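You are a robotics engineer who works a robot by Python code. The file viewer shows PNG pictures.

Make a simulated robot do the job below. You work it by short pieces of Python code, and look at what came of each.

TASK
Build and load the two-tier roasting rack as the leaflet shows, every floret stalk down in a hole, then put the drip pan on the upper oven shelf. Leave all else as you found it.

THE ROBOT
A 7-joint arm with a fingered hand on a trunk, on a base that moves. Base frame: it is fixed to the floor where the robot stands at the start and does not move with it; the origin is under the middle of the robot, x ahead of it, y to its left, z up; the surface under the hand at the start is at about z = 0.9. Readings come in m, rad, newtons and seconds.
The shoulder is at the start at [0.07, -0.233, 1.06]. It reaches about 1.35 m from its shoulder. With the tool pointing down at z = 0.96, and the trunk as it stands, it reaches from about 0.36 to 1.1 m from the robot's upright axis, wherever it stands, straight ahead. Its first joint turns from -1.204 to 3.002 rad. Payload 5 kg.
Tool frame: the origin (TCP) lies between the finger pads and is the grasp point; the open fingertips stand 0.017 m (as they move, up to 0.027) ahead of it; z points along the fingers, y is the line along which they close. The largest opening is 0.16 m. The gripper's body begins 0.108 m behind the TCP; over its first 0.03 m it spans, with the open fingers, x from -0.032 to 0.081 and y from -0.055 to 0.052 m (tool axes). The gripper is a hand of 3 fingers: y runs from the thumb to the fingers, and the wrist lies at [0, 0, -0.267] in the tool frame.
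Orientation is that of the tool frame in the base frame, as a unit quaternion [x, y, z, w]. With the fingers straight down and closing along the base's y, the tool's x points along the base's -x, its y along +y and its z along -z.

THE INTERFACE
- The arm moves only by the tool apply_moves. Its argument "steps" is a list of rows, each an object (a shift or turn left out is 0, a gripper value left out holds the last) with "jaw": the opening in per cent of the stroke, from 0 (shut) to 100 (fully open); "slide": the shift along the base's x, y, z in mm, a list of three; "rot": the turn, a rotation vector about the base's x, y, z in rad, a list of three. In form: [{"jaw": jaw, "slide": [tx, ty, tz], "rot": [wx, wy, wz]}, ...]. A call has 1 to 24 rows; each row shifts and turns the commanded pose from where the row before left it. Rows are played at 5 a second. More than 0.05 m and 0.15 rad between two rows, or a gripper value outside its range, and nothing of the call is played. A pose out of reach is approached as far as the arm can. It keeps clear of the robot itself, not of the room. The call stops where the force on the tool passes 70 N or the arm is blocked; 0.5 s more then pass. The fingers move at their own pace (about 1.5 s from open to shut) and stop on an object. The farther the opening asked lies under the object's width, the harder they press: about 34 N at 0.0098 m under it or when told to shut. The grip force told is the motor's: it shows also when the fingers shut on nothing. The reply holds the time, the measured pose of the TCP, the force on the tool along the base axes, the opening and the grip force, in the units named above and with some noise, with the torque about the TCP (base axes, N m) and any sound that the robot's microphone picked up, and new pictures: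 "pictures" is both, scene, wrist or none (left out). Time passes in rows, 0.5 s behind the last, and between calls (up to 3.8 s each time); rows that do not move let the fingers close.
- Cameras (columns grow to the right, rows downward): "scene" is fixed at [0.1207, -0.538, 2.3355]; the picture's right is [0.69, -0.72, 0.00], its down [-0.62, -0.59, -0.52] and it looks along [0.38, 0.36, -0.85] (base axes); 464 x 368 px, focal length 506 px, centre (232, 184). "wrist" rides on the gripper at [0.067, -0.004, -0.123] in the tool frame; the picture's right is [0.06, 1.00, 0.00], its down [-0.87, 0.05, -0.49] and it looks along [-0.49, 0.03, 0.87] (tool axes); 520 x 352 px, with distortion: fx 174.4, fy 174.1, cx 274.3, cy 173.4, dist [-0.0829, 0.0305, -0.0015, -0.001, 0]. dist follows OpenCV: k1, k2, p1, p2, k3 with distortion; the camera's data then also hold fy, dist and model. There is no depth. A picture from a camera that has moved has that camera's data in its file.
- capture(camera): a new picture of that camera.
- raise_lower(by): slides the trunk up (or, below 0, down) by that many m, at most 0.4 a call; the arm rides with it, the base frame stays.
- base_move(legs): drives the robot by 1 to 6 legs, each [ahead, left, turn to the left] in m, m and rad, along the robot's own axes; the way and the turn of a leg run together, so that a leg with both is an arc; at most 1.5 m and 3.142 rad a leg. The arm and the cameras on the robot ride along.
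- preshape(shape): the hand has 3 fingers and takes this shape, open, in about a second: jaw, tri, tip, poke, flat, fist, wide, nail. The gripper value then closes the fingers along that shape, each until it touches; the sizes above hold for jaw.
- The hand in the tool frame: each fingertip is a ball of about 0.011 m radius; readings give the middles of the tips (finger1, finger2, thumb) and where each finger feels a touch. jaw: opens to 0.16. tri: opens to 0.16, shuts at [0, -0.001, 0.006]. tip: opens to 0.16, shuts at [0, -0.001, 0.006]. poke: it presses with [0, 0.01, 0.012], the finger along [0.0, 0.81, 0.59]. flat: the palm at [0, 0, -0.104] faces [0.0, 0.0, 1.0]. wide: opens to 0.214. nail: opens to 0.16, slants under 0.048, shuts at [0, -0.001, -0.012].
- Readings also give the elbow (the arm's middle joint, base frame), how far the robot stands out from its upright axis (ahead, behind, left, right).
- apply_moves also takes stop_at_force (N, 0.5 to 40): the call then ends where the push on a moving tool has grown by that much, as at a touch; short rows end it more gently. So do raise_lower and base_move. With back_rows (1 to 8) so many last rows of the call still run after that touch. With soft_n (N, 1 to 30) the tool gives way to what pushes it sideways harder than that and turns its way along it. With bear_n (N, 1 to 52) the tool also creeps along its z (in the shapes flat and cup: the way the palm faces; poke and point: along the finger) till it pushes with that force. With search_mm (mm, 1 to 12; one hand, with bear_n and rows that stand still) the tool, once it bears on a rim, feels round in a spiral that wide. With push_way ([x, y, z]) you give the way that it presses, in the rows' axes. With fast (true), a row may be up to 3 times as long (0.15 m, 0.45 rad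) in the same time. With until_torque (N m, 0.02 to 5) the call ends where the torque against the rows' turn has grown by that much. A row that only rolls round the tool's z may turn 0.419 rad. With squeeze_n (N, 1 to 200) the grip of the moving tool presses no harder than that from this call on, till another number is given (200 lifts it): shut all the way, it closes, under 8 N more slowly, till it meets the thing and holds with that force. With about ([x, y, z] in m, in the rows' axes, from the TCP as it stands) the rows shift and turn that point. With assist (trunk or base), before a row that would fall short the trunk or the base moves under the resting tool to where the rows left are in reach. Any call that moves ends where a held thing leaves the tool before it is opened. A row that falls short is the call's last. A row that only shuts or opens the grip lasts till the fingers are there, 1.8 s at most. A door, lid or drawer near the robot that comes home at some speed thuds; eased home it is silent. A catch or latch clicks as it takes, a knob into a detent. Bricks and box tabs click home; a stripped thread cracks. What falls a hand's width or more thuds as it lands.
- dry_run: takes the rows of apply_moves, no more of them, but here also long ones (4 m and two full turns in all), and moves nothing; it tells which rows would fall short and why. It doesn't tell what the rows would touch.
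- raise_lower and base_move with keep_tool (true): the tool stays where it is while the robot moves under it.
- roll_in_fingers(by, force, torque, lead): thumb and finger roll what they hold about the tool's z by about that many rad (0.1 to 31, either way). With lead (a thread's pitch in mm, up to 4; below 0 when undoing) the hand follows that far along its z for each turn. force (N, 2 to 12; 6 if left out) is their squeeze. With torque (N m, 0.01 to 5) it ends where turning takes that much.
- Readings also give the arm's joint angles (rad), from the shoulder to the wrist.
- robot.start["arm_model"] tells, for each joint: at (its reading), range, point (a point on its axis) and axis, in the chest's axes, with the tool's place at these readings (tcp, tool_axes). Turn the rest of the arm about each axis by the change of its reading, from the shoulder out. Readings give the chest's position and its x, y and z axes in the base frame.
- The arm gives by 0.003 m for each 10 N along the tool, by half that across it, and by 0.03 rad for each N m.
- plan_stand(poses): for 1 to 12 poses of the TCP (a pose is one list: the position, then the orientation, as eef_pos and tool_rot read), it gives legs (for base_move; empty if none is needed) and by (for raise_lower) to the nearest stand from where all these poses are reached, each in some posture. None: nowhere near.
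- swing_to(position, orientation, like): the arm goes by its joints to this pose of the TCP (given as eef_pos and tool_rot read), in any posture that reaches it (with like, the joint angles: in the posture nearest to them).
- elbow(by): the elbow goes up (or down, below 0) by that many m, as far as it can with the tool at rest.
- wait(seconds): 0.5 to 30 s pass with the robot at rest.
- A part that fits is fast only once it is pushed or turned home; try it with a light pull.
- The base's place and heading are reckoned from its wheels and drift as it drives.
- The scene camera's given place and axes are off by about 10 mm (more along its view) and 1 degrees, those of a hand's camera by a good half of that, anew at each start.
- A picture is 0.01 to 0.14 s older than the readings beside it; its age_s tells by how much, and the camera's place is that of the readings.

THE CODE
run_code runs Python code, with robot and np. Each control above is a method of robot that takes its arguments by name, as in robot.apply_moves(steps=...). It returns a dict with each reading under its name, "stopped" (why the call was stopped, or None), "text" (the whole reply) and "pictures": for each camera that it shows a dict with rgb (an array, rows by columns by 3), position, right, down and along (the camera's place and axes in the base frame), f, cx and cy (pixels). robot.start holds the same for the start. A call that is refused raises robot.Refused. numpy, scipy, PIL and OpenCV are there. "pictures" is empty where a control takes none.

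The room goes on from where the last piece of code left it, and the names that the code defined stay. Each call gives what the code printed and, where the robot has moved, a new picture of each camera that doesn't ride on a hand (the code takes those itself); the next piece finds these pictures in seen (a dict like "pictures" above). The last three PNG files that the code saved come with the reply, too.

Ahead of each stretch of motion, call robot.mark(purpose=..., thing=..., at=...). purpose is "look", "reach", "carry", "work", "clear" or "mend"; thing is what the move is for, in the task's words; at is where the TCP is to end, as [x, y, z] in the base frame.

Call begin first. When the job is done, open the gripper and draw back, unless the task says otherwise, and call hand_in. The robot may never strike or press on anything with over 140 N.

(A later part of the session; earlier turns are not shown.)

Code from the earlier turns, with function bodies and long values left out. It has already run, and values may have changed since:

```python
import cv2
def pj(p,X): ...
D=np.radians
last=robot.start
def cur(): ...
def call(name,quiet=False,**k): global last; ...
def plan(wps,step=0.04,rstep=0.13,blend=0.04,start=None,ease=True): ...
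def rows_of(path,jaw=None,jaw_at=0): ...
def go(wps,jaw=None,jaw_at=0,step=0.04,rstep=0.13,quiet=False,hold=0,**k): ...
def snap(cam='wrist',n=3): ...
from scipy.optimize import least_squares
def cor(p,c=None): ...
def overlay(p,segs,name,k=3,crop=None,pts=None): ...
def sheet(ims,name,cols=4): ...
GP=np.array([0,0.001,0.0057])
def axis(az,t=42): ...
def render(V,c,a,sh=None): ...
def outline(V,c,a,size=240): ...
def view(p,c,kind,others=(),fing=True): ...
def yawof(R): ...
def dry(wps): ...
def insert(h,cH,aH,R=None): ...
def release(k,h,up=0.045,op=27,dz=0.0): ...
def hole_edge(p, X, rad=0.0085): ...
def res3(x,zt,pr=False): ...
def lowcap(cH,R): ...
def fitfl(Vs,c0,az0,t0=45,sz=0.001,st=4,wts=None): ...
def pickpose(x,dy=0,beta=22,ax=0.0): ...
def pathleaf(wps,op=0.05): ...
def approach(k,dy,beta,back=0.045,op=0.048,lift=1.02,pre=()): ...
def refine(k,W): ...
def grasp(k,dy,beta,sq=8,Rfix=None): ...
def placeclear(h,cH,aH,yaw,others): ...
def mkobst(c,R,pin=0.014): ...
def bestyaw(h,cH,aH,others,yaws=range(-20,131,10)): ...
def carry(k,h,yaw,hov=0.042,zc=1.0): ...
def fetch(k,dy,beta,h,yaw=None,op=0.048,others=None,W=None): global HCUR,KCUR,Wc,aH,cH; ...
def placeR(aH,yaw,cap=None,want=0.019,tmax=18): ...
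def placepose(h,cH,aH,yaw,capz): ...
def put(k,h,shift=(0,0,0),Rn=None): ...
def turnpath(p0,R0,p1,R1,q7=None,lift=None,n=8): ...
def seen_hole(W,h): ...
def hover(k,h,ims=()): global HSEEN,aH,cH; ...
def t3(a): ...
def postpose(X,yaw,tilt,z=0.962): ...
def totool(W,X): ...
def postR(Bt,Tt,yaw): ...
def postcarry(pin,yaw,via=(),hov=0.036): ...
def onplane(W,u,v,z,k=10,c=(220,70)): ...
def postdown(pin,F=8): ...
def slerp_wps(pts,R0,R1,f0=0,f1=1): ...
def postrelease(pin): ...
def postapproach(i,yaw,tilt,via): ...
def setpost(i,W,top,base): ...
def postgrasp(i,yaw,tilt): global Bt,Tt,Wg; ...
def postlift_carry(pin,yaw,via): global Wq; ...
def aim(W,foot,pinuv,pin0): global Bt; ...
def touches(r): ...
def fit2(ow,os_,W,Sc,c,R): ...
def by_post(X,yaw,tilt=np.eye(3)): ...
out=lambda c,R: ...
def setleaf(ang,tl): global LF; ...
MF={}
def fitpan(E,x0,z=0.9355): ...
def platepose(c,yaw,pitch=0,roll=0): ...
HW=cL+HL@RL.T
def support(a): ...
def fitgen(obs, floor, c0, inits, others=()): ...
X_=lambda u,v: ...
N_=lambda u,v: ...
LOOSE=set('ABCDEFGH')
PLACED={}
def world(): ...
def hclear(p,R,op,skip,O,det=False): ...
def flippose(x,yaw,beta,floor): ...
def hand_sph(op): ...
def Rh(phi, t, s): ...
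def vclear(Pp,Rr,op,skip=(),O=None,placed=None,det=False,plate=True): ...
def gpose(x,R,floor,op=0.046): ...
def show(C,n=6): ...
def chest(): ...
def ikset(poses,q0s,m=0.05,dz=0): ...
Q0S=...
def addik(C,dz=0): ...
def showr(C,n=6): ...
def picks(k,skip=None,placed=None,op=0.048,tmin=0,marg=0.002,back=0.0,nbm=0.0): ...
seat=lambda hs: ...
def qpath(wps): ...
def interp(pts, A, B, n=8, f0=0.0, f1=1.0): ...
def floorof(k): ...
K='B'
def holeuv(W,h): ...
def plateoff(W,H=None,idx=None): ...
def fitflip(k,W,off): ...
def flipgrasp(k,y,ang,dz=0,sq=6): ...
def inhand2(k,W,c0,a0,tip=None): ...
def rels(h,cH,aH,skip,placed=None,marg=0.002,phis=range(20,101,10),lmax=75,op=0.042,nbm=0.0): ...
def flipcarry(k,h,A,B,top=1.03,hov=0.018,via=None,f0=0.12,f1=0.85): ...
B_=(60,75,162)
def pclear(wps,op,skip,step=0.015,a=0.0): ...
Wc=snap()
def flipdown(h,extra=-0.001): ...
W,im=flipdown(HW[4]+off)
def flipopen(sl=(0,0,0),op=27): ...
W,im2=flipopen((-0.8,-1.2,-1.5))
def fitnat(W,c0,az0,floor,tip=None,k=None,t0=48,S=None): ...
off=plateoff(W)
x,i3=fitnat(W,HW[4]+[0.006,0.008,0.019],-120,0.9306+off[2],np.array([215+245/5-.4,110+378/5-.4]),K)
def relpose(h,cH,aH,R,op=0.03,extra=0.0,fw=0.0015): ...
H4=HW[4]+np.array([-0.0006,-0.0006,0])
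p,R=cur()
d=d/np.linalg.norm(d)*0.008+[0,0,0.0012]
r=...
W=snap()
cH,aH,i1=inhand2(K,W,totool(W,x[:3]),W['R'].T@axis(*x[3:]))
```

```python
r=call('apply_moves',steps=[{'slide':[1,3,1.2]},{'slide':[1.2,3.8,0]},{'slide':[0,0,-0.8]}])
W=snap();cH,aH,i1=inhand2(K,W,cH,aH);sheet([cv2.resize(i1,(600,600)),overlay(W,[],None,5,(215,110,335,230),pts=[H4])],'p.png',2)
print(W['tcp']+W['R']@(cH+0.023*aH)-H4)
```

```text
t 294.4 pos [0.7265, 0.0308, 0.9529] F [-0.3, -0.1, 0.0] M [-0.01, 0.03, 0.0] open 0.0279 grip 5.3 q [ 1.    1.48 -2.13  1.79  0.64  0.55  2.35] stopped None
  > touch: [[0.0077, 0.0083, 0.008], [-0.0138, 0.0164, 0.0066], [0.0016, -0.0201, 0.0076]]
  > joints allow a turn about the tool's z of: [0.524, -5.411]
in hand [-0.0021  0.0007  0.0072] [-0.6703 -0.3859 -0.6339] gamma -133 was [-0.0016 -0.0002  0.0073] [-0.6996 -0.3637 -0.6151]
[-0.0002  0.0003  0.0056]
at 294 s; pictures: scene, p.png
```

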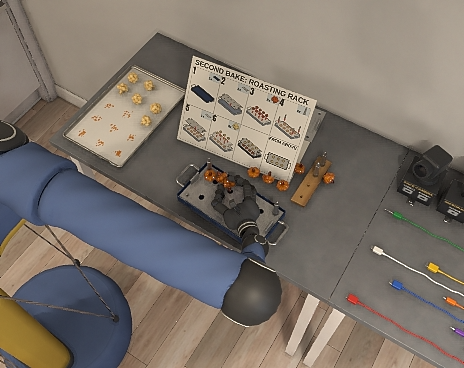

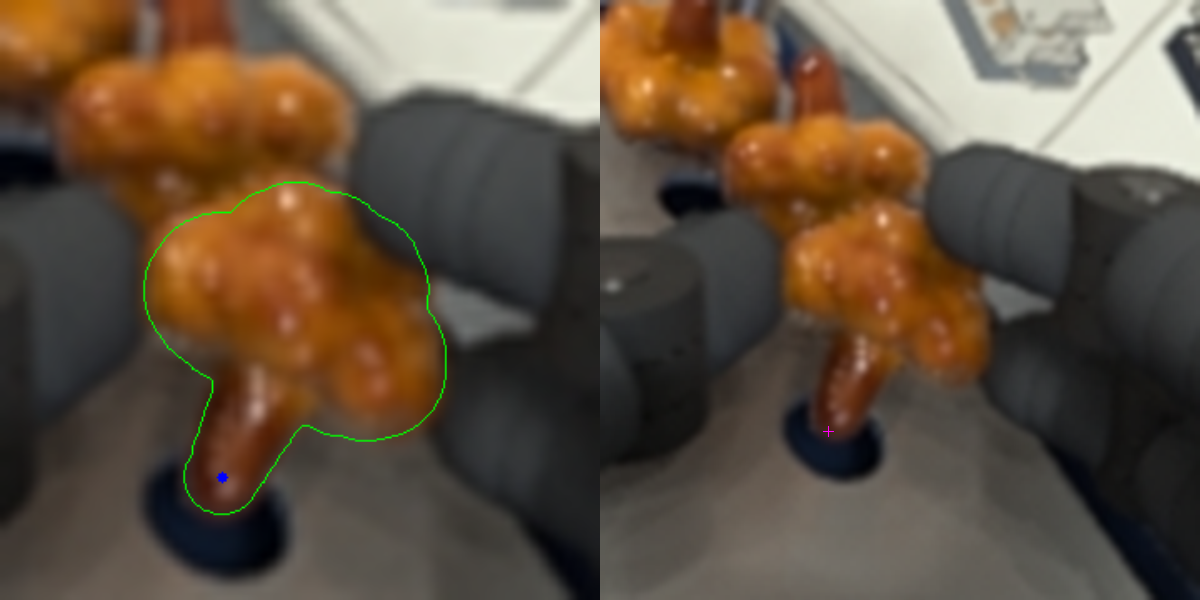

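```python
def flipopen(op=26,up=2.5):
    p,R=cur();robot.mark(purpose='clear',thing='glazed floret',at=[float(v) for v in p+[0,0,0.05]])
    r=call('apply_moves',steps=[{'jaw':op},{'jaw':op,'slide':[0,0,up]},{'jaw':op}]);print(r['fingertips'])
    W=snap();return W,overlay(W,[],None,5,(215,110,335,230))
W,im2=flipopen();sheet([im2],'p.png',1)
```

```text
t 296.0 pos [0.7272, 0.0315, 0.9549] F [0.2, -0.8, 0.8] M [0.02, 0.0, 0.01] open 0.0427 grip 0.0 q [ 1.    1.49 -2.13  1.79  0.63  0.55  2.35] stopped None
  > joints allow a turn about the tool's z of: [0.524, -5.411]
[[0.0156, 0.0315, 0.0059], [-0.0153, 0.0313, 0.005], [0.0, -0.0334, 0.0039]]
at 296 s; pictures: scene, p.png
```

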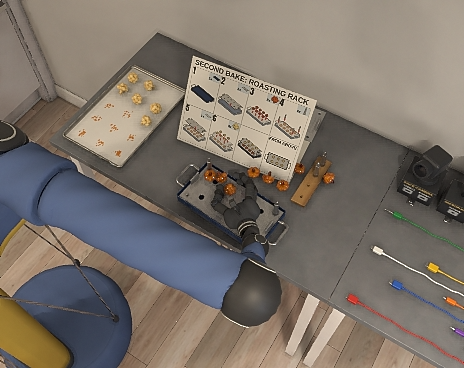

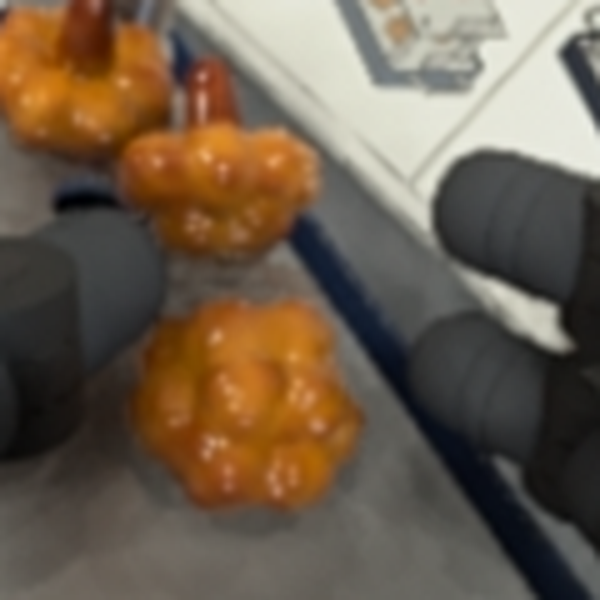

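```python
LOOSE=set(LOOSE)-{'B'};PLACED['B']=HW[4]+[0,0,0.008]
Wd=W;off=plateoff(W)
for k in 'DF':
    y,im=fitflip(k,W,np.zeros(3));globals()['y'+k]=y;globals()['im'+k]=im
sheet([imD,imF],'c.png',2)
def sphd(Pp,Rr,op,cs,rad):
    S=hand_sph(op);P=Pp[:,None]+np.einsum('nij,kj->nki',Rr,S[:,:3]);return np.array([(np.linalg.norm(P-c,axis=2)-S[:,3]).min(1)-rad for c in cs]).T
names=list('DFACEG');SE=seat(range(8));LC=[MF[k][:3]+0.003*axis(*MF[k][3:]) for k in names]
TP_={}
for k in names:
    C=[c for c in picks(k,'ABCDEFGH',[],tmin=20,marg=0.0005,back=0.002 if k in 'ACE' else 0) if c['s'] in(0,8,180,172)];C=addik(C)
    Pp=np.array([c['p'] for c in C]);Rr=np.array([c['R'] for c in C]);dl=sphd(Pp,Rr,0.046,LC,0.018);dl[:,names.index(k)]=1
    TP_[k]=(C,np.array([c['g'] for c in C]),sphd(Pp,Rr,0.046,SE,0.0195),dl)
TRl={}
for hi in (0,1,2,3,5,6,7):
    C=[]
    for phi in range(-60,121,10):
        for t in range(30,91,5):
            for s in(8,172,166):
                R=Rh(phi,t,s);u=np.array([np.cos(D(phi)),np.sin(D(phi)),0])
                for z in(0.021,0.024):C.append(dict(phi=phi,t=t,s=s,R=R,p=HW[hi]+0.016*u+[0,0,z]-R@GP))
    Pp=np.array([c['p'] for c in C]);Rr=np.array([c['R'] for c in C]);o=vclear(Pp,Rr,0.042,'ABCDEFGH',placed=[])
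    C=[c for i,c in enumerate(C) if o['floor'][i]>0 and o['obs'][i]>0.002 and o['leaf'][i]>0.005];C=addik(C);C=[c for c in C if c['q'][0]>0.8 and abs(c['q'][5])<1.6]
    Pp=np.array([c['p'] for c in C]);Rr=np.array([c['R'] for c in C])
    TRl[hi]=(C,np.array([c['t'] for c in C]),np.array([c['s']>90 for c in C]),sphd(Pp,Rr,0.042,SE,0.0195),sphd(Pp,Rr,0.042,LC,0.018))
from functools import lru_cache
def step_(k,hi,seated,left):
    C,g,ds,dl=TP_[k];ix=[names.index(j) for j in left if j!=k]
    if any(np.linalg.norm((LC[j]-HW[hi])[:2])<0.038 for j in ix):return []
    ok=(ds[:,list(seated)].min(1)>0.001)&((dl[:,ix].min(1) if ix else 1)>-0.003)
    C2,t,top,es,el=TRl[hi];ok2=(es[:,list(seated)].min(1)>0.0005)&((el[:,ix].min(1) if ix else 1)>0);out=[]
    for side in(0,1):
        a=np.where(ok&((g>0)==bool(side)))[0];b=np.where(ok2&(top!=bool(side)))[0]
        if len(a) and len(b):
            i=a[np.argmin(np.abs(g[a]))];j=b[np.argmax(t[b])];out.append((abs(g[i])-t[j],side,(C[i]['phi'],C[i]['t'],C[i]['s']),(C2[j]['phi'],C2[j]['t'],C2[j]['s'])))
    return out
@lru_cache(None)
def best(seated,left,camtop):
    if not left:return 0,()
    res=[(1e9,())]
    for k in left:
        for hi in TRl:
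            if hi in seated:continue
            for lam,side,A,B in step_(k,hi,seated,left):
                c=max(0,lam-40)**2/100+(0.8 if side!=camtop else 0)
                c2,pl=best(tuple(sorted(seated+(hi,))),tuple(j for j in left if j!=k),1-side)
                res.append((c+c2,((k,hi,round(lam),A,B),)+pl))
    return min(res,key=lambda t:t[0])
c,pl=best((4,),tuple(names),1);print(c)
for s in pl:print(s)
```

```text
holes [2, 7] offset mm [-0.3 -0.6 -0.1] res px 0.3
D [  0.7279   0.0606   0.9457  96.1851 140.8387] -> [  0.7281   0.0648   0.9463  98.4719 139.8046]
F [   0.7108    0.1041    0.9447 -125.8118  165.796 ] -> [   0.7102    0.1028    0.9445 -120.0861  164.5422]
14.57664933572148
('D', 0, 46, (60, 35, 172), (90, 65, 8))
('F', 6, 50, (-170, 40, 0), (70, 80, 166))
('E', 5, 60, (0, 50, 172), (30, 80, 8))
('A', 7, 60, (70, 50, 8), (80, 75, 172))
('C', 2, 32, (10, 60, 172), (50, 60, 8))
('G', 1, 63, (-120, 40, 8), (20, 80, 172))
at 296 s; pictures: c.png
```

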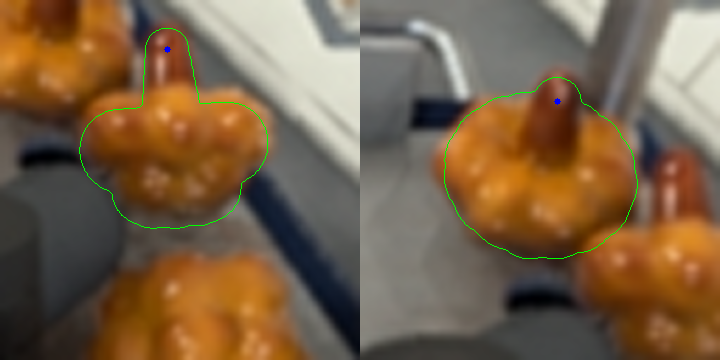

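```python
MF['D']=yD;MF['F']=yF;LC=[MF[k][:3]+0.003*axis(*MF[k][3:]) for k in names]
_hs1=hand_sph
def hand_sph(op):
    S=_hs1(op).copy();S[S[:,2]<-0.1,3]+=0.004;return S
def camz(c):
    S=hand_sph(0.04);return ((c['p']+S[:,:3]@c['R'].T)[:,2]-S[:,3]).min()
def build():
  for k in names:
    if k not in LOOSE: continue
    C=[c for c in picks(k,'ABCDEFGH',[],tmin=20,marg=0.0015,back=0.002 if k in 'ACE' else 0) if c['s'] in(0,8,180,172)];C=addik(C);C=[c for c in C if c['q'][0]>0.8 and abs(c['q'][5])<1.7]
    Pp=np.array([c['p'] for c in C]);Rr=np.array([c['R'] for c in C]);dl=sphd(Pp,Rr,0.046,LC,0.018);dl[:,names.index(k)]=1
    TP_[k]=(C,np.array([c['g'] for c in C]),sphd(Pp,Rr,0.046,SE,0.0195),dl)
build()
for hi in TRl:
    C=TRl[hi][0];o=vclear(np.array([c['p'] for c in C]),np.array([c['R'] for c in C]),0.042,'ABCDEFGH',placed=[])
    C=[c for i,c in enumerate(C) if o['floor'][i]>0 and o['obs'][i]>0.002 and camz(c)>0.903]
    Pp=np.array([c['p'] for c in C]);Rr=np.array([c['R'] for c in C])
    TRl[hi]=(C,np.array([c['t'] for c in C]),np.array([c['s']>90 for c in C]),sphd(Pp,Rr,0.042,SE,0.0195),sphd(Pp,Rr,0.042,LC,0.018))
best.cache_clear();c,pl=best((4,),tuple(names),1);print(c)
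for s in pl:print(s)
for hi in TRl:print(hi,step_('D',hi,(4,),tuple(names)),step_('F',hi,(4,),tuple(names)))
```

```text
21.017437206664834
('D', 0, 15, (100, 60, 8), (100, 65, 172))
('F', 1, 49, (80, 75, 172), (10, 70, 8))
('A', 6, 60, (70, 50, 8), (60, 75, 166))
('C', 7, 39, (30, 35, 8), (80, 75, 172))
('G', 5, 63, (-120, 40, 8), (60, 80, 172))
('E', 3, 69, (10, 50, 172), (60, 70, 8))
0 [(np.float64(14.741354962509433), 0, (100, 60, 8), (100, 65, 172))] [(np.float64(68.18034233425774), 0, (100, 60, 8), (100, 65, 172)), (np.float64(69.30926034470122), 1, (-80, 35, 172), (90, 65, 8))]
1 [(np.float64(-0.25864503749056666), 0, (100, 60, 8), (20, 80, 172))] [(np.float64(53.180342334257745), 0, (100, 60, 8), (20, 80, 172)), (np.float64(64.30926034470122), 1, (-80, 35, 172), (10, 70, 8))]
2 [(np.float64(9.741354962509433), 0, (100, 60, 8), (50, 70, 172))] [(np.float64(63.180342334257745), 0, (100, 60, 8), (50, 70, 172)), (np.float64(79.30926034470122), 1, (-80, 35, 172), (-30, 55, 8))]
3 [(np.float64(-0.25864503749056666), 0, (100, 60, 8), (20, 80, 172))] [(np.float64(53.180342334257745), 0, (100, 60, 8), (20, 80, 172)), (np.float64(64.30926034470122), 1, (-80, 35, 172), (10, 70, 8))]
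5 [(np.float64(-0.25864503749056666), 0, (100, 60, 8), (30, 80, 172))] [(np.float64(53.180342334257745), 0, (100, 60, 8), (30, 80, 172)), (np.float64(64.30926034470122), 1, (-80, 35, 172), (10, 70, 8))]
6 [] []
7 [(np.float64(4.741354962509433), 0, (100, 60, 8), (80, 75, 172))] [(np.float64(58.180342334257745), 0, (100, 60, 8), (80, 75, 172)), (np.float64(69.30926034470122), 1, (-80, 35, 172), (10, 65, 8))]
at 296 s; pictures: none, as the robot has not moved
```

```python
def ev(order):
    seated=(4,);left=tuple(names)
    for k,hi in order:
        s=[x for x in step_(k,hi,seated,left)];print(' ',k,hi,[(round(x[0]),)+x[2:] for x in s]);seated+=(hi,);left=tuple(j for j in left if j!=k)
    print()
ev([('F',7),('D',6),('A',5),('C',2),('E',3),('G',1)])
ev([('D',7),('F',5),('A',3),('C',6),('E',1),('G',2)])
ev([('F',1),('D',6),('A',7),('C',2),('E',5),('G',3)])
ev([('D',1),('F',6),('A',7),('C',0),('E',5),('G',3)])
ev([('D',1),('F',6),('A',7),('C',3),('E',5),('G',2)])
```

```text
F 7 [(58, (100, 60, 8), (80, 75, 172)), (69, (-80, 35, 172), (10, 65, 8))]
  D 6 [(20, (100, 60, 8), (40, 60, 166)), (119, (-100, 40, 180), (50, 60, 8))]
  A 5 [(55, (70, 50, 8), (60, 80, 172))]
  C 2 [(38, (30, 40, 0), (50, 70, 172))]
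  E 3 [(65, (10, 45, 8), (60, 80, 172)), (69, (10, 50, 172), (50, 70, 8))]
  G 1 [(73, (-120, 40, 8), (90, 70, 166))]

  D 7 [(5, (100, 60, 8), (80, 75, 172))]
  F 5 [(52, (-180, 40, 0), (60, 80, 172)), (64, (-80, 35, 172), (50, 70, 8))]
  A 3 [(55, (70, 50, 8), (60, 80, 172))]
  C 6 [(48, (30, 40, 0), (40, 60, 166))]
  E 1 [(74, (20, 45, 8), (90, 70, 166)), (74, (10, 50, 172), (100, 65, 8))]
  G 2 [(78, (-120, 40, 8), (50, 65, 172))]

  F 1 [(53, (100, 60, 8), (20, 80, 172)), (64, (-80, 35, 172), (10, 70, 8))]
  D 6 [(5, (100, 60, 8), (60, 75, 166)), (119, (-100, 40, 180), (50, 60, 8))]
  A 7 [(60, (70, 50, 8), (80, 75, 172))]
  C 2 [(38, (30, 40, 0), (50, 70, 172))]
  E 5 [(65, (10, 45, 8), (60, 80, 172)), (69, (10, 50, 172), (50, 70, 8))]
  G 3 [(68, (-120, 40, 8), (70, 75, 172))]

  D 1 [(0, (100, 60, 8), (20, 80, 172))]
  F 6 [(57, (-180, 40, 0), (60, 75, 166)), (64, (80, 70, 172), (50, 60, 8))]
  A 7 [(60, (70, 50, 8), (80, 75, 172))]
  C 0 [(43, (30, 40, 0), (100, 65, 172))]
  E 5 [(64, (20, 45, 8), (60, 80, 172)), (69, (10, 50, 172), (50, 70, 8))]
  G 3 [(68, (-120, 40, 8), (70, 75, 172))]

  D 1 [(0, (100, 60, 8), (20, 80, 172))]
  F 6 [(57, (-180, 40, 0), (60, 75, 166)), (64, (80, 70, 172), (50, 60, 8))]
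  A 7 [(60, (70, 50, 8), (80, 75, 172))]
  C 3 [(33, (30, 40, 0), (70, 75, 172))]
  E 5 [(69, (20, 45, 8), (70, 75, 172)), (69, (10, 50, 172), (60, 70, 8))]
  G 2 [(78, (-120, 40, 8), (50, 65, 172))]
at 296 s; pictures: none, as the robot has not moved
```

```python
def flipapproach(k,A,B,via,op=0.048,back=0.025,up=0.02,f0=0.12,f1=0.85,run=True,lift=0.03,minc=4):
    R=Rh(*B);p,u=gpose(MF[k],R,floorof(k));pp=p-R[:,2]*back+[0,0,up];p0,R0=cur();p1=p0+[0,0,lift]
    wps=[(p1,R0)]+interp([p1]+[np.array(v) for v in via]+[pp],A,B,12,f0,f1)
    pc=pclear(wps,op,'',a=0.08);pl=plan([(p-R[:,2]*0.008+[0,0,0.004],R),(p,R)],0.004,0.1,start=(pp,R),ease=False)
    o=vclear(np.array([x[0] for x in pl]),np.array([x[1] for x in pl]),op,[k]);t=dry(wps+[(p,R)])
    print('way',pc,'in',{q:round(v.min()*1000) for q,v in o.items()},'up %.1f'%(u*1000),'aH',R.T@axis(*MF[k][3:]),t)
    if not run: return
    if 'every row is in reach' not in t or min(v[0] for v in pc.values())<minc: raise Exception('path')
    robot.mark(purpose='mend',thing='glazed floret',at=[float(v) for v in p])
    r=go(wps,jaw=op/1.6*1000,jaw_at=2,step=0.04,rstep=0.145)
    if r['stopped']: raise Exception('stopped')
    return snap()
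K='F'
for ANG in [(100,55,8),(95,55,8),(90,55,8),(100,55,4)]:
    flipapproach(K,B_,ANG,[(0.71,0.025,1.025),(0.712,0.05,1.025)],run=False,f0=0.03,f1=0.8)
```

```text
way {'floor': (30, 14), 'leaf': (85, 97), 'obs': (26, 97), 'nb': (15, 0)} in {'floor': 2, 'leaf': 66, 'obs': 4, 'nb': 11} up 5.3 aH [-0.6421  0.2636 -0.7199] every row is in reach
way {'floor': (30, 12), 'leaf': (89, 97), 'obs': (29, 97), 'nb': (14, 97)} in {'floor': 2, 'leaf': 69, 'obs': 4, 'nb': 8} up 5.3 aH [-0.6366  0.2442 -0.7315] every row is in reach
way {'floor': (30, 15), 'leaf': (93, 97), 'obs': (31, 97), 'nb': (12, 97)} in {'floor': 2, 'leaf': 72, 'obs': 4, 'nb': 5} up 5.3 aH [-0.6323  0.2238 -0.7417] every row is in reach
way {'floor': (30, 14), 'leaf': (87, 97), 'obs': (25, 97), 'nb': (14, 0)} in {'floor': 2, 'leaf': 68, 'obs': 7, 'nb': 13} up 7.3 aH [-0.6589  0.2181 -0.7199] every row is in reach
at 296 s; pictures: scene
```

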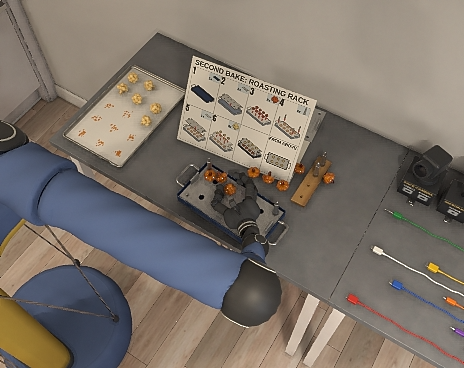

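```python
ANG=(99,55,7)
W=flipapproach(K,B_,ANG,[(0.71,0.025,1.025),(0.712,0.05,1.025)],f0=0.03,f1=0.8)
off=plateoff(W);y,i0=fitflip(K,W,off);sheet([i0],'c.png',1);overlay(W,[],'w.png',3,pts=list(HW)+[MF[j][:3] for j in LOOSE])
```

```text
way {'floor': (30, 14), 'leaf': (87, 97), 'obs': (27, 97), 'nb': (14, 0)} in {'floor': 2, 'leaf': 68, 'obs': 5, 'nb': 11} up 5.8 aH [-0.6454  0.2485 -0.7223] every row is in reach
t 302.4 pos [0.713, 0.0772, 0.9917] F [0.7, 0.2, -0.1] M [0.02, -0.02, -0.02] open 0.0486 grip 0.0 q [ 1.28  1.44 -1.88  1.79 -0.6   0.73 -0.97] stopped None
  > joints allow a turn about the tool's z of: [4.014, -1.92]
holes [5, 6, 7] offset mm [-0.4  0.5 -3.1] res px 1.2
F [   0.7098    0.1033    0.9414 -120.0861  164.5422] -> [   0.7117    0.1035    0.9414 -107.9158  167.3907]
at 302 s; pictures: scene, c.png, w.png
```

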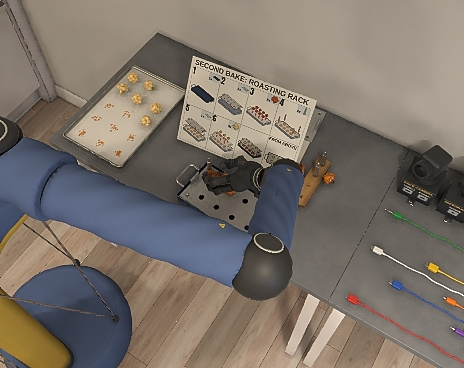

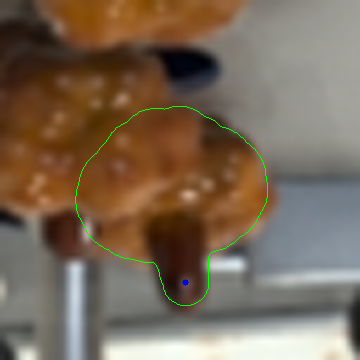

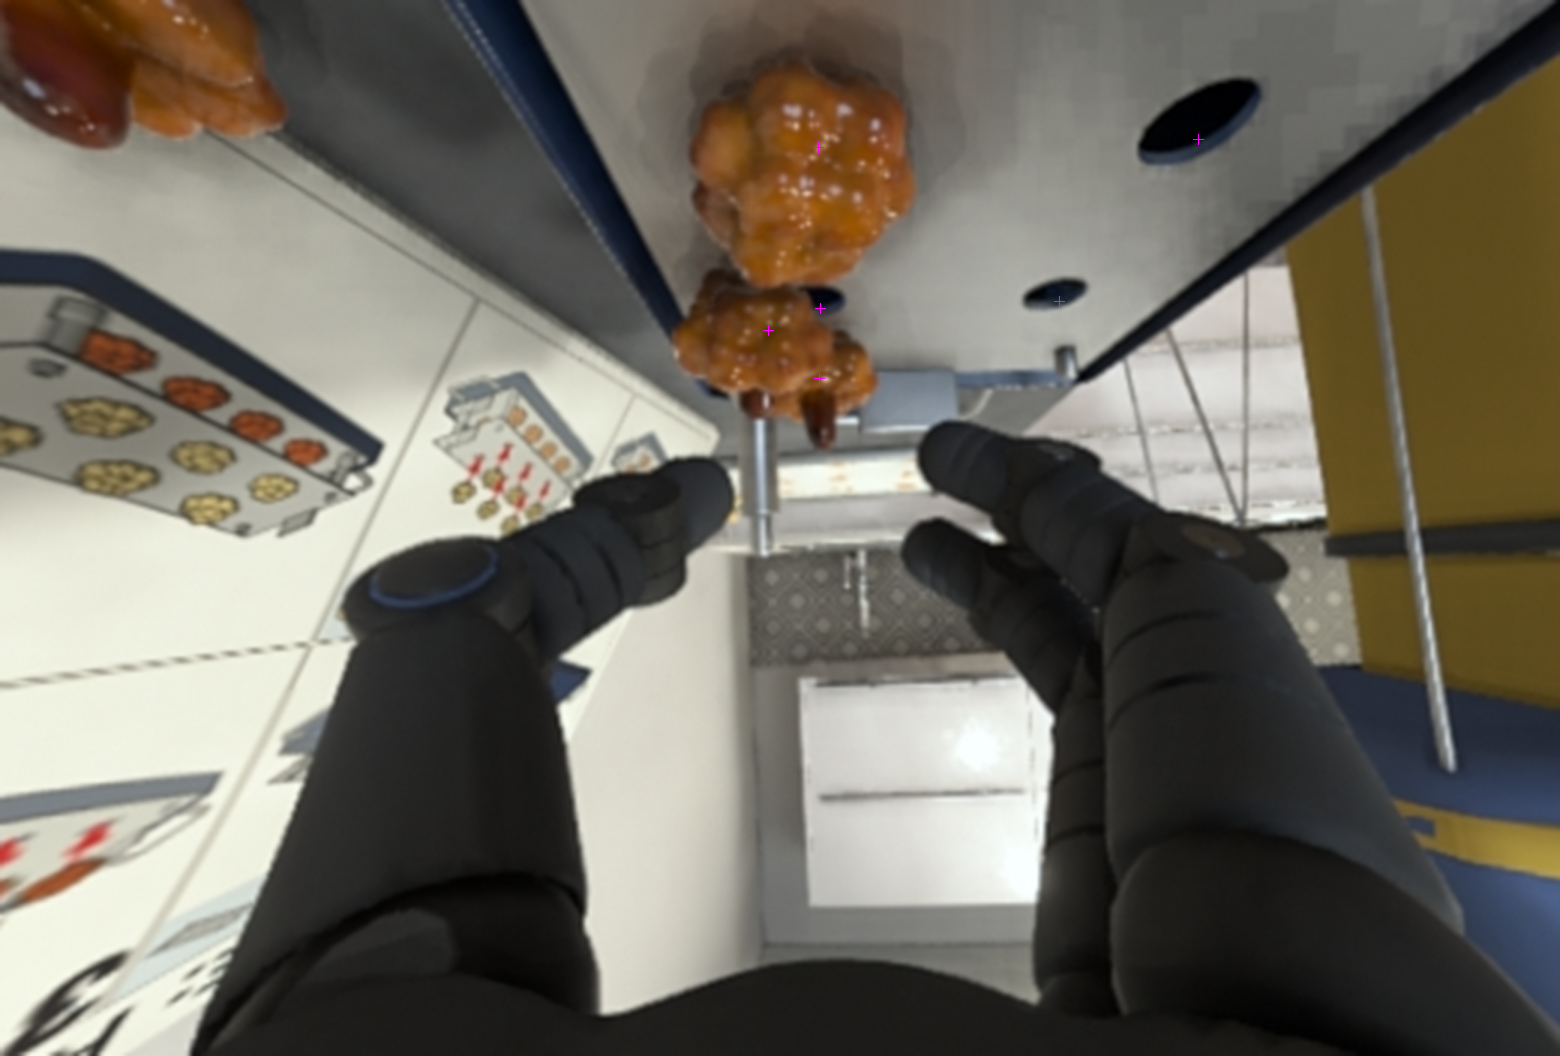

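```python
def flipgrasp(k,y,ang,dz=0,sq=8,back=0.0):
    R=Rh(*ang);p,up=gpose(y,R,floorof(k)+dz);p=p-back*np.array([np.cos(D(ang[0])),np.sin(D(ang[0])),0])
    r=go([(p-R[:,2]*0.008+[0,0,0.004],R),(p,R)],step=0.012,quiet=True,stop_at_force=None) if False else go([(p-R[:,2]*0.008+[0,0,0.004],R),(p,R)],step=0.012,quiet=True)
    e=p-cur()[0];print('err',e,'F',r['wrist_force'],r.get('touch'))
    if r['wrist_force'][2]>2.5: e[2]=max(e[2],0)+0.001
    rows=[{'slide':[float(v) for v in e*1000],'jaw':0}] if np.linalg.norm(e)>0.0012 else []
    r=call('apply_moves',steps=rows+[{'jaw':0}]*4+[{'jaw':0,'slide':[0,0,1]}]*2+[{'jaw':0}],squeeze_n=sq);print(r['fingertips'])
    W=snap();return W,W['R'].T@(y[:3]-W['tcp']),W['R'].T@axis(*y[3:])
y[2]=0.9445
Wa,c0,a0=flipgrasp(K,y,ANG)
cH,aH,i1=inhand2(K,Wa,c0,a0);sheet([cv2.resize(i1,(600,600)),overlay(Wa,[],None,5,(215,90,335,210))],'p.png',2)
```

```text
err [ 0.0014 -0.0001  0.    ] F [-0.4, -1.0, -0.6] None
t 306.0 pos [0.7151, 0.0989, 0.9583] F [0.1, -1.0, 0.4] M [-0.01, -0.01, 0.01] open 0.0249 grip 5.6 q [ 1.22  1.4  -1.88  1.76 -0.53  0.7  -0.96] stopped None
  > touch: [[0.0131, 0.0188, 0.0082], [-0.0079, 0.0054, 0.0006], [0.0025, -0.0191, 0.0108]]
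  > joints allow a turn about the tool's z of: [4.014, -2.094]
[[0.0153, 0.028, 0.0064], [-0.0143, 0.0092, 0.0049], [-0.0001, -0.0264, 0.0054]]
in hand [0.0096 0.0015 0.0075] [-0.7371  0.2126 -0.6415] gamma -131 was [0.0087 0.0016 0.0075] [-0.6725  0.1783 -0.7183]
at 306 s; pictures: scene, p.png
```

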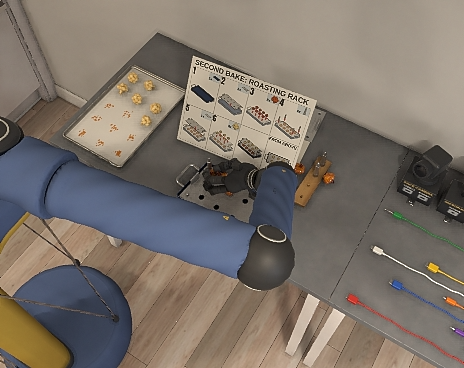

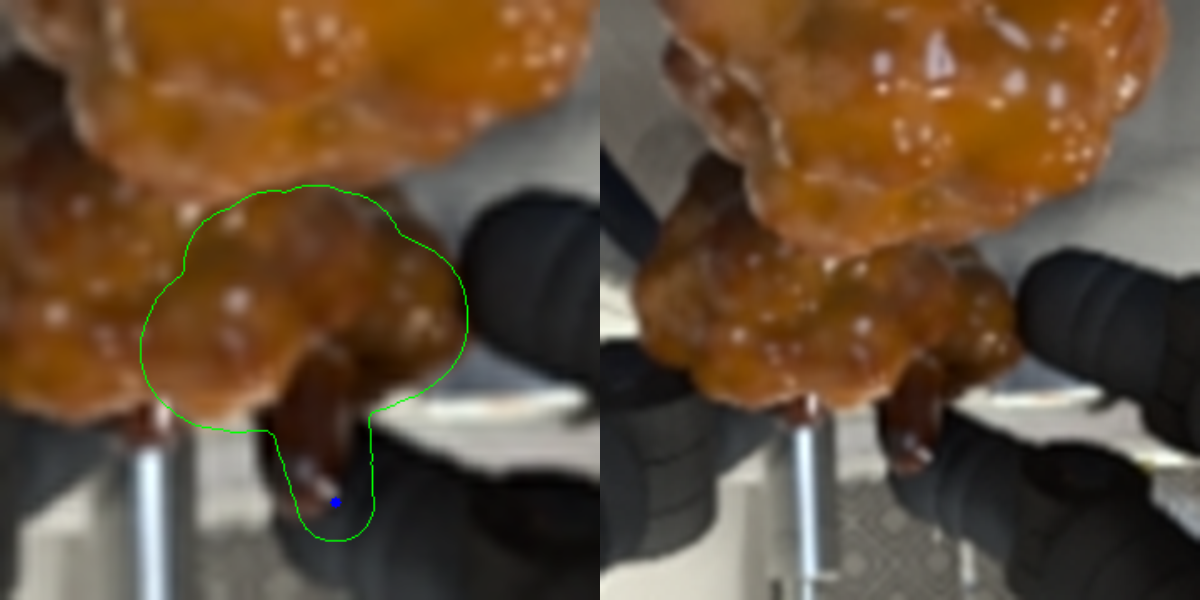

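```python
cH,aH,i1=inhand2(K,Wa,c0,a0,np.array([215+305/5-.4,90+455/5-.4]))
def chooserel(hi,n=6,**kw):
    Rl=addik(rels(HW[hi],cH,aH,K,**kw));Rl=[c for c in Rl if c['q'][0]>0.8 and abs(c['q'][5])<1.7 and abs(c['q'][4])<1.33]
    Rl=sorted(Rl,key=lambda c:c['lam']*0.5+c['z']*2000-min(c['d']['nb'],6)-0.5*min(c['d']['obs'],8));print('hole',hi);showr(Rl,n);return Rl
for hi in (1,3,5,7):chooserel(hi,3)
```

```text
in hand [0.0111 0.0011 0.0077] [-0.6022  0.0352 -0.7976] gamma -143 was [0.0087 0.0016 0.0075] [-0.6725  0.1783 -0.7183]
Traceback (most recent call last):
  File "code113", line 3, in chooserel
    Rl=addik(rels(HW[hi],cH,aH,K,**kw));Rl=[c for c in Rl if c['q'][0]>0.8 and abs(c['q'][5])<1.7 and abs(c['q'][4])<1.33]
  File "code92", line 33, in addik
    ok,Q=ikset([(c['p'],c['R']) for c in C],Q0S,dz=dz)
         ~~~~~^^^^^^^^^^^^^^^^^^^^^^^^^^^^^^^^^^^^^^^^
  File "code92", line 14, in ikset
    Q,e=ikm(P,Rr,np.tile(q,(len(P),1)).astype(float),40,m);n=(e<1.5e-3)&~ok;QQ[n]=Q[n];ok|=n
        ~~~^^^^^^^^^^^^^^^^^^^^^^^^^^^^^^^^^^^^^^^^^^^^^^^
  File "code21", line 8, in ikm
    e=np.c_[P-Pp,0.3*Rot.from_matrix(R@Rr.transpose(0,2,1)).as_rotvec()]
            ~^~~
ValueError: operands could not be broadcast together with shapes (0,) (0,3)
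at 306 s; pictures: none, as the robot has not moved
```

```python
def addik(C,dz=0):
    if not C:return []
    ok,Q=ikset([(c['p'],c['R']) for c in C],Q0S,dz=dz)
    for c,k,q in zip(C,ok,Q):c['ok']=k;c['q']=q
    return [c for c in C if c['ok']]
def rels(h,cH,aH,skip,placed=None,marg=0.001,phis=range(20,101,10),lmax=75,op=0.042,nbm=0.0,zmax=0.042):
    C=[]
    for phi in phis:
        for t in (40,45,50,55,60,65,70,75,78,81,84,87):
            for s in (180,176,172,168,164,160):
                R=Rh(phi,t,s)
                if -(R@aH)[2]<np.cos(D(lmax)):continue
                for ex in (0,0.002,0.004):
                    p,lam,z=relpose(h,cH,aH,R,op,ex)
                    if z<zmax:C.append(dict(phi=phi,t=t,s=s,p=p,R=R,lam=lam,z=z))
    if not C:return []
    o=vclear(np.array([c['p'] for c in C]),np.array([c['R'] for c in C]),op,skip,placed=placed)
    m=np.min([o['floor']+0.0005,o['leaf'],o['obs'],o['nb']+nbm],0)
    for i,c in enumerate(C):c['m']=m[i];c['d']={q:round(o[q][i]*1000) for q in o}
    return [c for c in C if c['m']>marg]
for hi in (1,3,5,7):chooserel(hi,4)
```

```text
hole 1
   20 75 164 lam 70 z 33.6 {'floor': 3, 'leaf': 191, 'obs': 1, 'nb': 76} [ 1.01  1.5  -2.51  1.92  1.23 -0.05  2.47]
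   20 70 164 lam 75 z 32.7 {'floor': 3, 'leaf': 190, 'obs': 1, 'nb': 77} [ 1.1   1.58 -2.51  1.98  1.04 -0.07  2.46]
   100 70 168 lam 74 z 33.7 {'floor': 5, 'leaf': 161, 'obs': 3, 'nb': 82} [ 1.31  1.44 -2.2   1.42 -0.47  1.3   1.59]
   20 75 168 lam 69 z 34.5 {'floor': 5, 'leaf': 191, 'obs': 1, 'nb': 76} [ 1.01  1.5  -2.51  1.93  1.23 -0.05  2.54]
hole 3
   30 78 172 lam 66 z 35.8 {'floor': 3, 'leaf': 175, 'obs': 8, 'nb': 44} [ 1.    1.45 -2.51  1.92  1.23  0.08  2.55]
   20 70 168 lam 74 z 33.7 {'floor': 5, 'leaf': 180, 'obs': 10, 'nb': 40} [ 1.06  1.5  -2.51  2.06  1.12 -0.16  2.43]
   30 70 168 lam 74 z 33.7 {'floor': 5, 'leaf': 176, 'obs': 8, 'nb': 46} [ 1.11  1.57 -2.49  2.01  0.95  0.04  2.45]
   20 70 164 lam 75 z 32.7 {'floor': 3, 'leaf': 180, 'obs': 5, 'nb': 40} [ 1.05  1.5  -2.51  2.06  1.12 -0.16  2.36]
hole 5
   30 78 172 lam 66 z 35.8 {'floor': 3, 'leaf': 164, 'obs': 8, 'nb': 21} [ 0.98  1.38 -2.51  2.    1.27  0.01  2.45]
   20 70 168 lam 74 z 33.7 {'floor': 5, 'leaf': 170, 'obs': 10, 'nb': 28} [ 1.01  1.41 -2.51  2.13  1.21 -0.25  2.33]
   30 70 168 lam 74 z 33.7 {'floor': 5, 'leaf': 165, 'obs': 8, 'nb': 22} [ 1.08  1.49 -2.5   2.09  1.01 -0.06  2.37]
   20 70 164 lam 75 z 32.7 {'floor': 3, 'leaf': 170, 'obs': 5, 'nb': 28} [ 1.01  1.4  -2.51  2.13  1.22 -0.25  2.26]
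hole 7
   80 75 168 lam 69 z 34.5 {'floor': 5, 'leaf': 141, 'obs': 3, 'nb': 6} [ 1.33  1.45 -2.47  1.82  0.43  0.78  2.25]
   80 70 168 lam 74 z 33.7 {'floor': 5, 'leaf': 141, 'obs': 4, 'nb': 10} [ 1.42  1.5  -2.48  1.87  0.24  0.71  2.17]
   90 70 168 lam 74 z 33.7 {'floor': 5, 'leaf': 138, 'obs': 4, 'nb': 7} [ 1.35  1.47 -2.33  1.81  0.05  0.85  2.05]
   100 70 168 lam 74 z 33.7 {'floor': 5, 'leaf': 131, 'obs': 3, 'nb': 6} [ 1.31  1.42 -2.21  1.75 -0.19  0.97  1.88]
at 306 s; pictures: none, as the robot has not moved
```

```python
Rl=addik(rels(HW[7],cH,aH,K,phis=[-10,-5,0,5,10,15,65,70,75,80,85]));Rl=sorted(Rl,key=lambda c:c['lam']+c['z']*1500-min(c['d']['nb'],6)-0.5*min(c['d']['obs'],8));showr(Rl,14)
```

```text
0 84 172 lam 60 z 36.4 {'floor': 4, 'leaf': 151, 'obs': 1, 'nb': 36} [-0.29  1.03 -1.02  2.13  1.37 -0.22  1.95]
   0 87 172 lam 57 z 38.7 {'floor': 6, 'leaf': 151, 'obs': 1, 'nb': 36} [-0.34  1.   -0.94  2.1   1.34 -0.15  1.95]
   0 84 176 lam 59 z 37.2 {'floor': 2, 'leaf': 151, 'obs': 1, 'nb': 36} [-0.29  1.04 -1.02  2.13  1.37 -0.22  2.02]
   10 84 176 lam 59 z 37.2 {'floor': 2, 'leaf': 156, 'obs': 1, 'nb': 33} [-0.01  1.19 -1.41  2.1   1.4  -0.18  2.17]
   5 81 176 lam 62 z 36.9 {'floor': 2, 'leaf': 154, 'obs': 3, 'nb': 35} [-0.08  1.15 -1.31  2.15  1.41 -0.27  2.1 ]
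   0 81 172 lam 63 z 36.1 {'floor': 3, 'leaf': 151, 'obs': 1, 'nb': 36} [-0.24  1.07 -1.09  2.16  1.38 -0.29  1.95]
   5 81 172 lam 63 z 36.1 {'floor': 3, 'leaf': 153, 'obs': 1, 'nb': 34} [-0.08  1.15 -1.31  2.14  1.41 -0.27  2.03]
   5 84 176 lam 59 z 39.2 {'floor': 4, 'leaf': 154, 'obs': 3, 'nb': 34} [-0.13  1.13 -1.26  2.12  1.41 -0.21  2.09]
   10 84 176 lam 59 z 39.2 {'floor': 4, 'leaf': 157, 'obs': 3, 'nb': 33} [-0.01  1.19 -1.41  2.1   1.4  -0.18  2.17]
   10 81 176 lam 62 z 36.9 {'floor': 2, 'leaf': 156, 'obs': 2, 'nb': 33} [ 0.1   1.21 -1.54  2.13  1.41 -0.24  2.17]
   5 87 172 lam 57 z 40.7 {'floor': 8, 'leaf': 154, 'obs': 2, 'nb': 34} [-0.18  1.1  -1.19  2.09  1.41 -0.15  2.03]
   0 84 172 lam 60 z 38.4 {'floor': 6, 'leaf': 151, 'obs': 1, 'nb': 36} [-0.3   1.03 -1.01  2.13  1.36 -0.22  1.94]
   5 84 172 lam 60 z 38.4 {'floor': 6, 'leaf': 154, 'obs': 1, 'nb': 34} [-0.12  1.13 -1.26  2.12  1.41 -0.21  2.03]
   15 84 176 lam 59 z 39.2 {'floor': 4, 'leaf': 160, 'obs': 2, 'nb': 32} [ 0.2   1.23 -1.67  2.08  1.42 -0.14  2.24]
at 306 s; pictures: none, as the robot has not moved
```

```python
for dz in (0,-0.1,-0.2):
    ps=[(relpose(HW[7],cH,aH,Rh(f,83,174))[0],Rh(f,83,174)) for f in (5,15)]+[(gpose(MF[k],Rh(*a),floorof(k))[0],Rh(*a)) for k,a in [('D',(100,45,6)),('A',(70,50,8)),('C',(30,38,4)),('E',(15,45,8)),('G',(-120,40,8))]]
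    ok,Q=ikset(ps,Q0S,dz=dz);print(dz,ok);print(np.round(Q,2))
B_=(8,83,174)
wps,pr=flipcarry(K,HW[7],ANG,B_,1.035,via=[(0.70,0.075,1.03),(0.67,0.06,1.03)],f0=0.08,f1=0.85);print(pclear(wps,0.03,K,a=0.08))
print(vclear(pr[None],Rh(*B_)[None],0.042,K))
print(robot.dry_run(steps=rows_of(plan(wps+[(pr,Rh(*B_))],0.09,0.3,ease=False))[:24])['text'])
```

```text
0 [ True  True  True  True  True  True  True]
[[-0.1   1.14 -1.29  2.12  1.42 -0.23  2.06]
 [ 0.23  1.24 -1.71  2.09  1.41 -0.16  2.2 ]
 [ 1.7   1.35 -2.39  1.76 -0.54  0.62 -0.97]
 [ 1.6   1.36 -2.46  1.45 -0.01  0.71 -0.45]
 [ 1.64  1.46 -2.39  1.88 -0.17 -0.18 -0.04]
 [ 1.54  1.4  -2.43  2.03  0.12 -0.54  0.17]
 [ 1.54  0.51 -2.51  0.96 -1.42  0.26  2.87]]
-0.1 [ True  True  True  True  True  True False]
[[-0.22  1.24 -1.12  2.34  1.4  -0.28  1.95]
 [ 0.36  1.37 -1.82  2.3   1.42 -0.19  2.13]
 [ 1.85  1.46 -2.29  1.86 -0.79  0.62 -0.96]
 [ 1.82  1.5  -2.39  1.56 -0.39  0.69 -0.58]
 [ 1.83  1.59 -2.3   1.99 -0.46 -0.18 -0.02]
 [ 1.74  1.55 -2.36  2.15 -0.19 -0.55  0.22]
 [ 0.    0.    0.    0.    0.    0.    0.  ]]
-0.2 [False False  True  True  True  True False]
[[ 0.    0.    0.    0.    0.    0.    0.  ]
 [ 0.    0.    0.    0.    0.    0.    0.  ]
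 [ 1.98  1.53 -2.18  1.93 -1.01  0.65 -0.93]
 [ 1.97  1.59 -2.26  1.63 -0.71  0.66 -0.64]
 [ 2.    1.67 -2.2   2.06 -0.74 -0.15  0.05]
 [ 1.95  1.65 -2.27  2.25 -0.55 -0.53  0.36]
 [ 0.    0.    0.    0.    0.    0.    0.  ]]
{'floor': (3, 0), 'leaf': (69, 0), 'obs': (4, 0), 'nb': (10, 0)} ik 0.0 [-0.38  1.13 -0.92  2.17  1.22 -0.17  2.06] lam 60 every row is in reach
{'floor': (20, 97), 'leaf': (93, 0), 'obs': (14, 0), 'nb': (11, 8)}
{'floor': array([0.0027]), 'leaf': array([0.1548]), 'obs': array([0.0005]), 'nb': array([0.0331])}
every row is in reach
fingertips at the last pose, as now bent (base frame): [[0.663, 0.051, 0.974], [0.656, 0.066, 0.942], [0.652, 0.104, 0.953]]
at 306 s; pictures: scene
```

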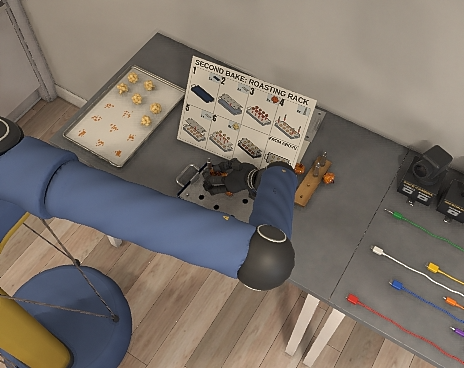

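```python
def runcarry(k,hi,wps,pr):
    global cH,aH,off,Wc
    robot.mark(purpose='mend',thing='glazed floret',at=[float(v) for v in pr])
    r=go(wps,step=0.04,rstep=0.145);print(r['fingertips'])
    Wc=snap();off=plateoff(Wc);cH,aH,i2=inhand2(k,Wc,cH,aH);h=HW[hi]+off
    sheet([cv2.resize(i2,(600,600)),overlay(Wc,[[h,h+[0,0,0.03]]],None,5,(215,120,335,240),pts=[h,Wc['tcp']+Wc['R']@(cH+0.023*aH)])],'p.png',2)
    overlay(Wc,[],'w.png',2,pts=list(HW))
runcarry(K,7,wps,pr)
```

```text
t 313.4 pos [0.6517, 0.0764, 0.9759] F [0.0, -0.3, -0.7] M [-0.01, -0.02, 0.03] open 0.0202 grip 8.4 q [ 0.03  1.2  -1.45  2.16  1.45 -0.23  2.08] stopped None
  > touch: [[0.0111, 0.0178, 0.0081], [-0.0074, 0.0026, 0.0067], [0.0024, -0.0163, 0.01]]
  > joints allow a turn about the tool's z of: [0.873, -5.061]
[[0.014, 0.0253, 0.0059], [-0.0146, 0.0049, 0.005], [0.001, -0.0243, 0.0047]]
holes [7] offset mm [-1.2  1.3 -0.3] res px 0.0
in hand [0.0119 0.0003 0.0076] [-0.5588 -0.0671 -0.8266] gamma -146 was [0.0111 0.0011 0.0075] [-0.6022  0.0352 -0.7976]
at 313 s; pictures: scene, p.png, w.png
```

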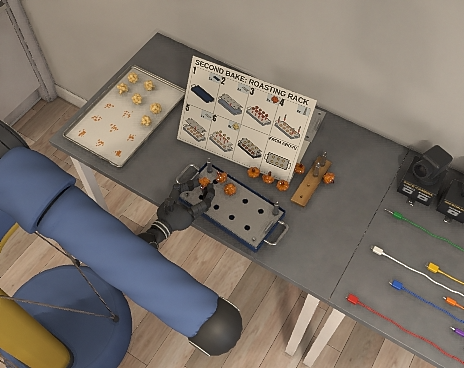

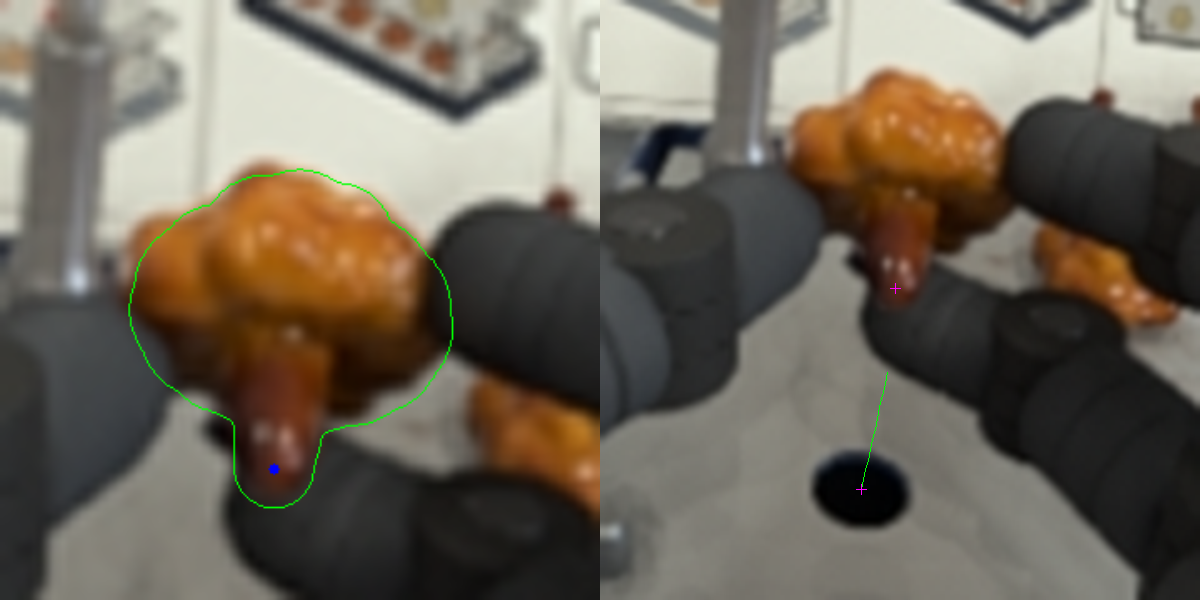

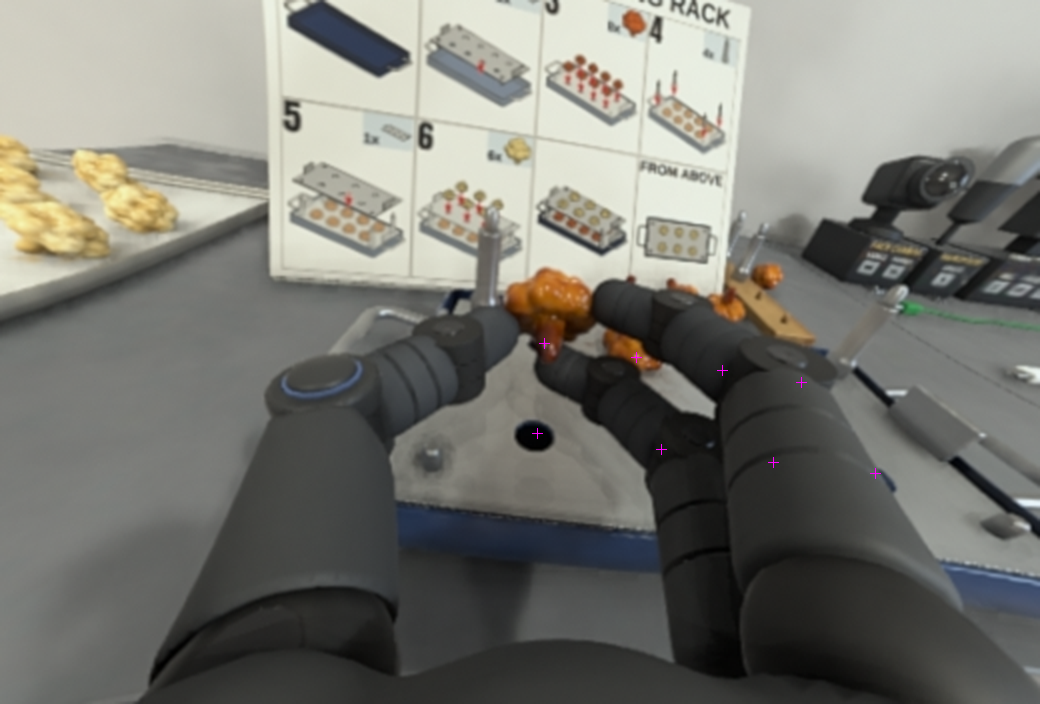

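```python
def flipdown(h,ang=None,extra=-0.001,fw=0.0015):
    p0,R=cur();R=R if ang is None else Rh(*ang);p,lam,z=relpose(h,cH,aH,R,0.04,extra,fw)
    r=go([(p+[0,0,0.008],R),(p,R)],step=0.006,stop_at_force=4,quiet=True)
    e=p-cur()[0];print('lam %.0f z %.1f'%(lam,z*1000),'left',-e,r['wrist_force'],r['stopped'])
    W=snap();print('tip',W['tcp']+W['R']@(cH+0.023*aH)-h,'lam',np.degrees(np.arccos(-(W['R']@aH)[2])))
    return W,overlay(W,[[h,h+[0,0,0.03]]],None,5,(215,110,335,230),pts=[h,W['tcp']+W['R']@(cH+0.023*aH)])
B_=(10,86,174)
W,im=flipdown(HW[7]+off,B_,0.0,fw=0.0)
W,im2=flipopen(op=30,up=1.5);sheet([im,im2],'p.png',2)
```

```text
lam 60 z 38.4 left [ 0.0015 -0.0004 -0.0003] [-0.4, 0.5, 0.5] None
tip [ 0.0015 -0.0004  0.0265] lam 59.7126353884371
t 316.6 pos [0.6506, 0.0761, 0.9587] F [0.5, -0.6, 0.4] M [0.02, -0.01, -0.02] open 0.0478 grip 0.0 q [-0.14  1.16 -1.25  2.09  1.35 -0.12  2.12] stopped None
  > joints allow a turn about the tool's z of: [0.873, -5.061]
[[0.0153, 0.0341, 0.0057], [-0.0155, 0.0348, 0.0063], [-0.0005, -0.0353, 0.004]]
at 317 s; pictures: scene, p.png
```

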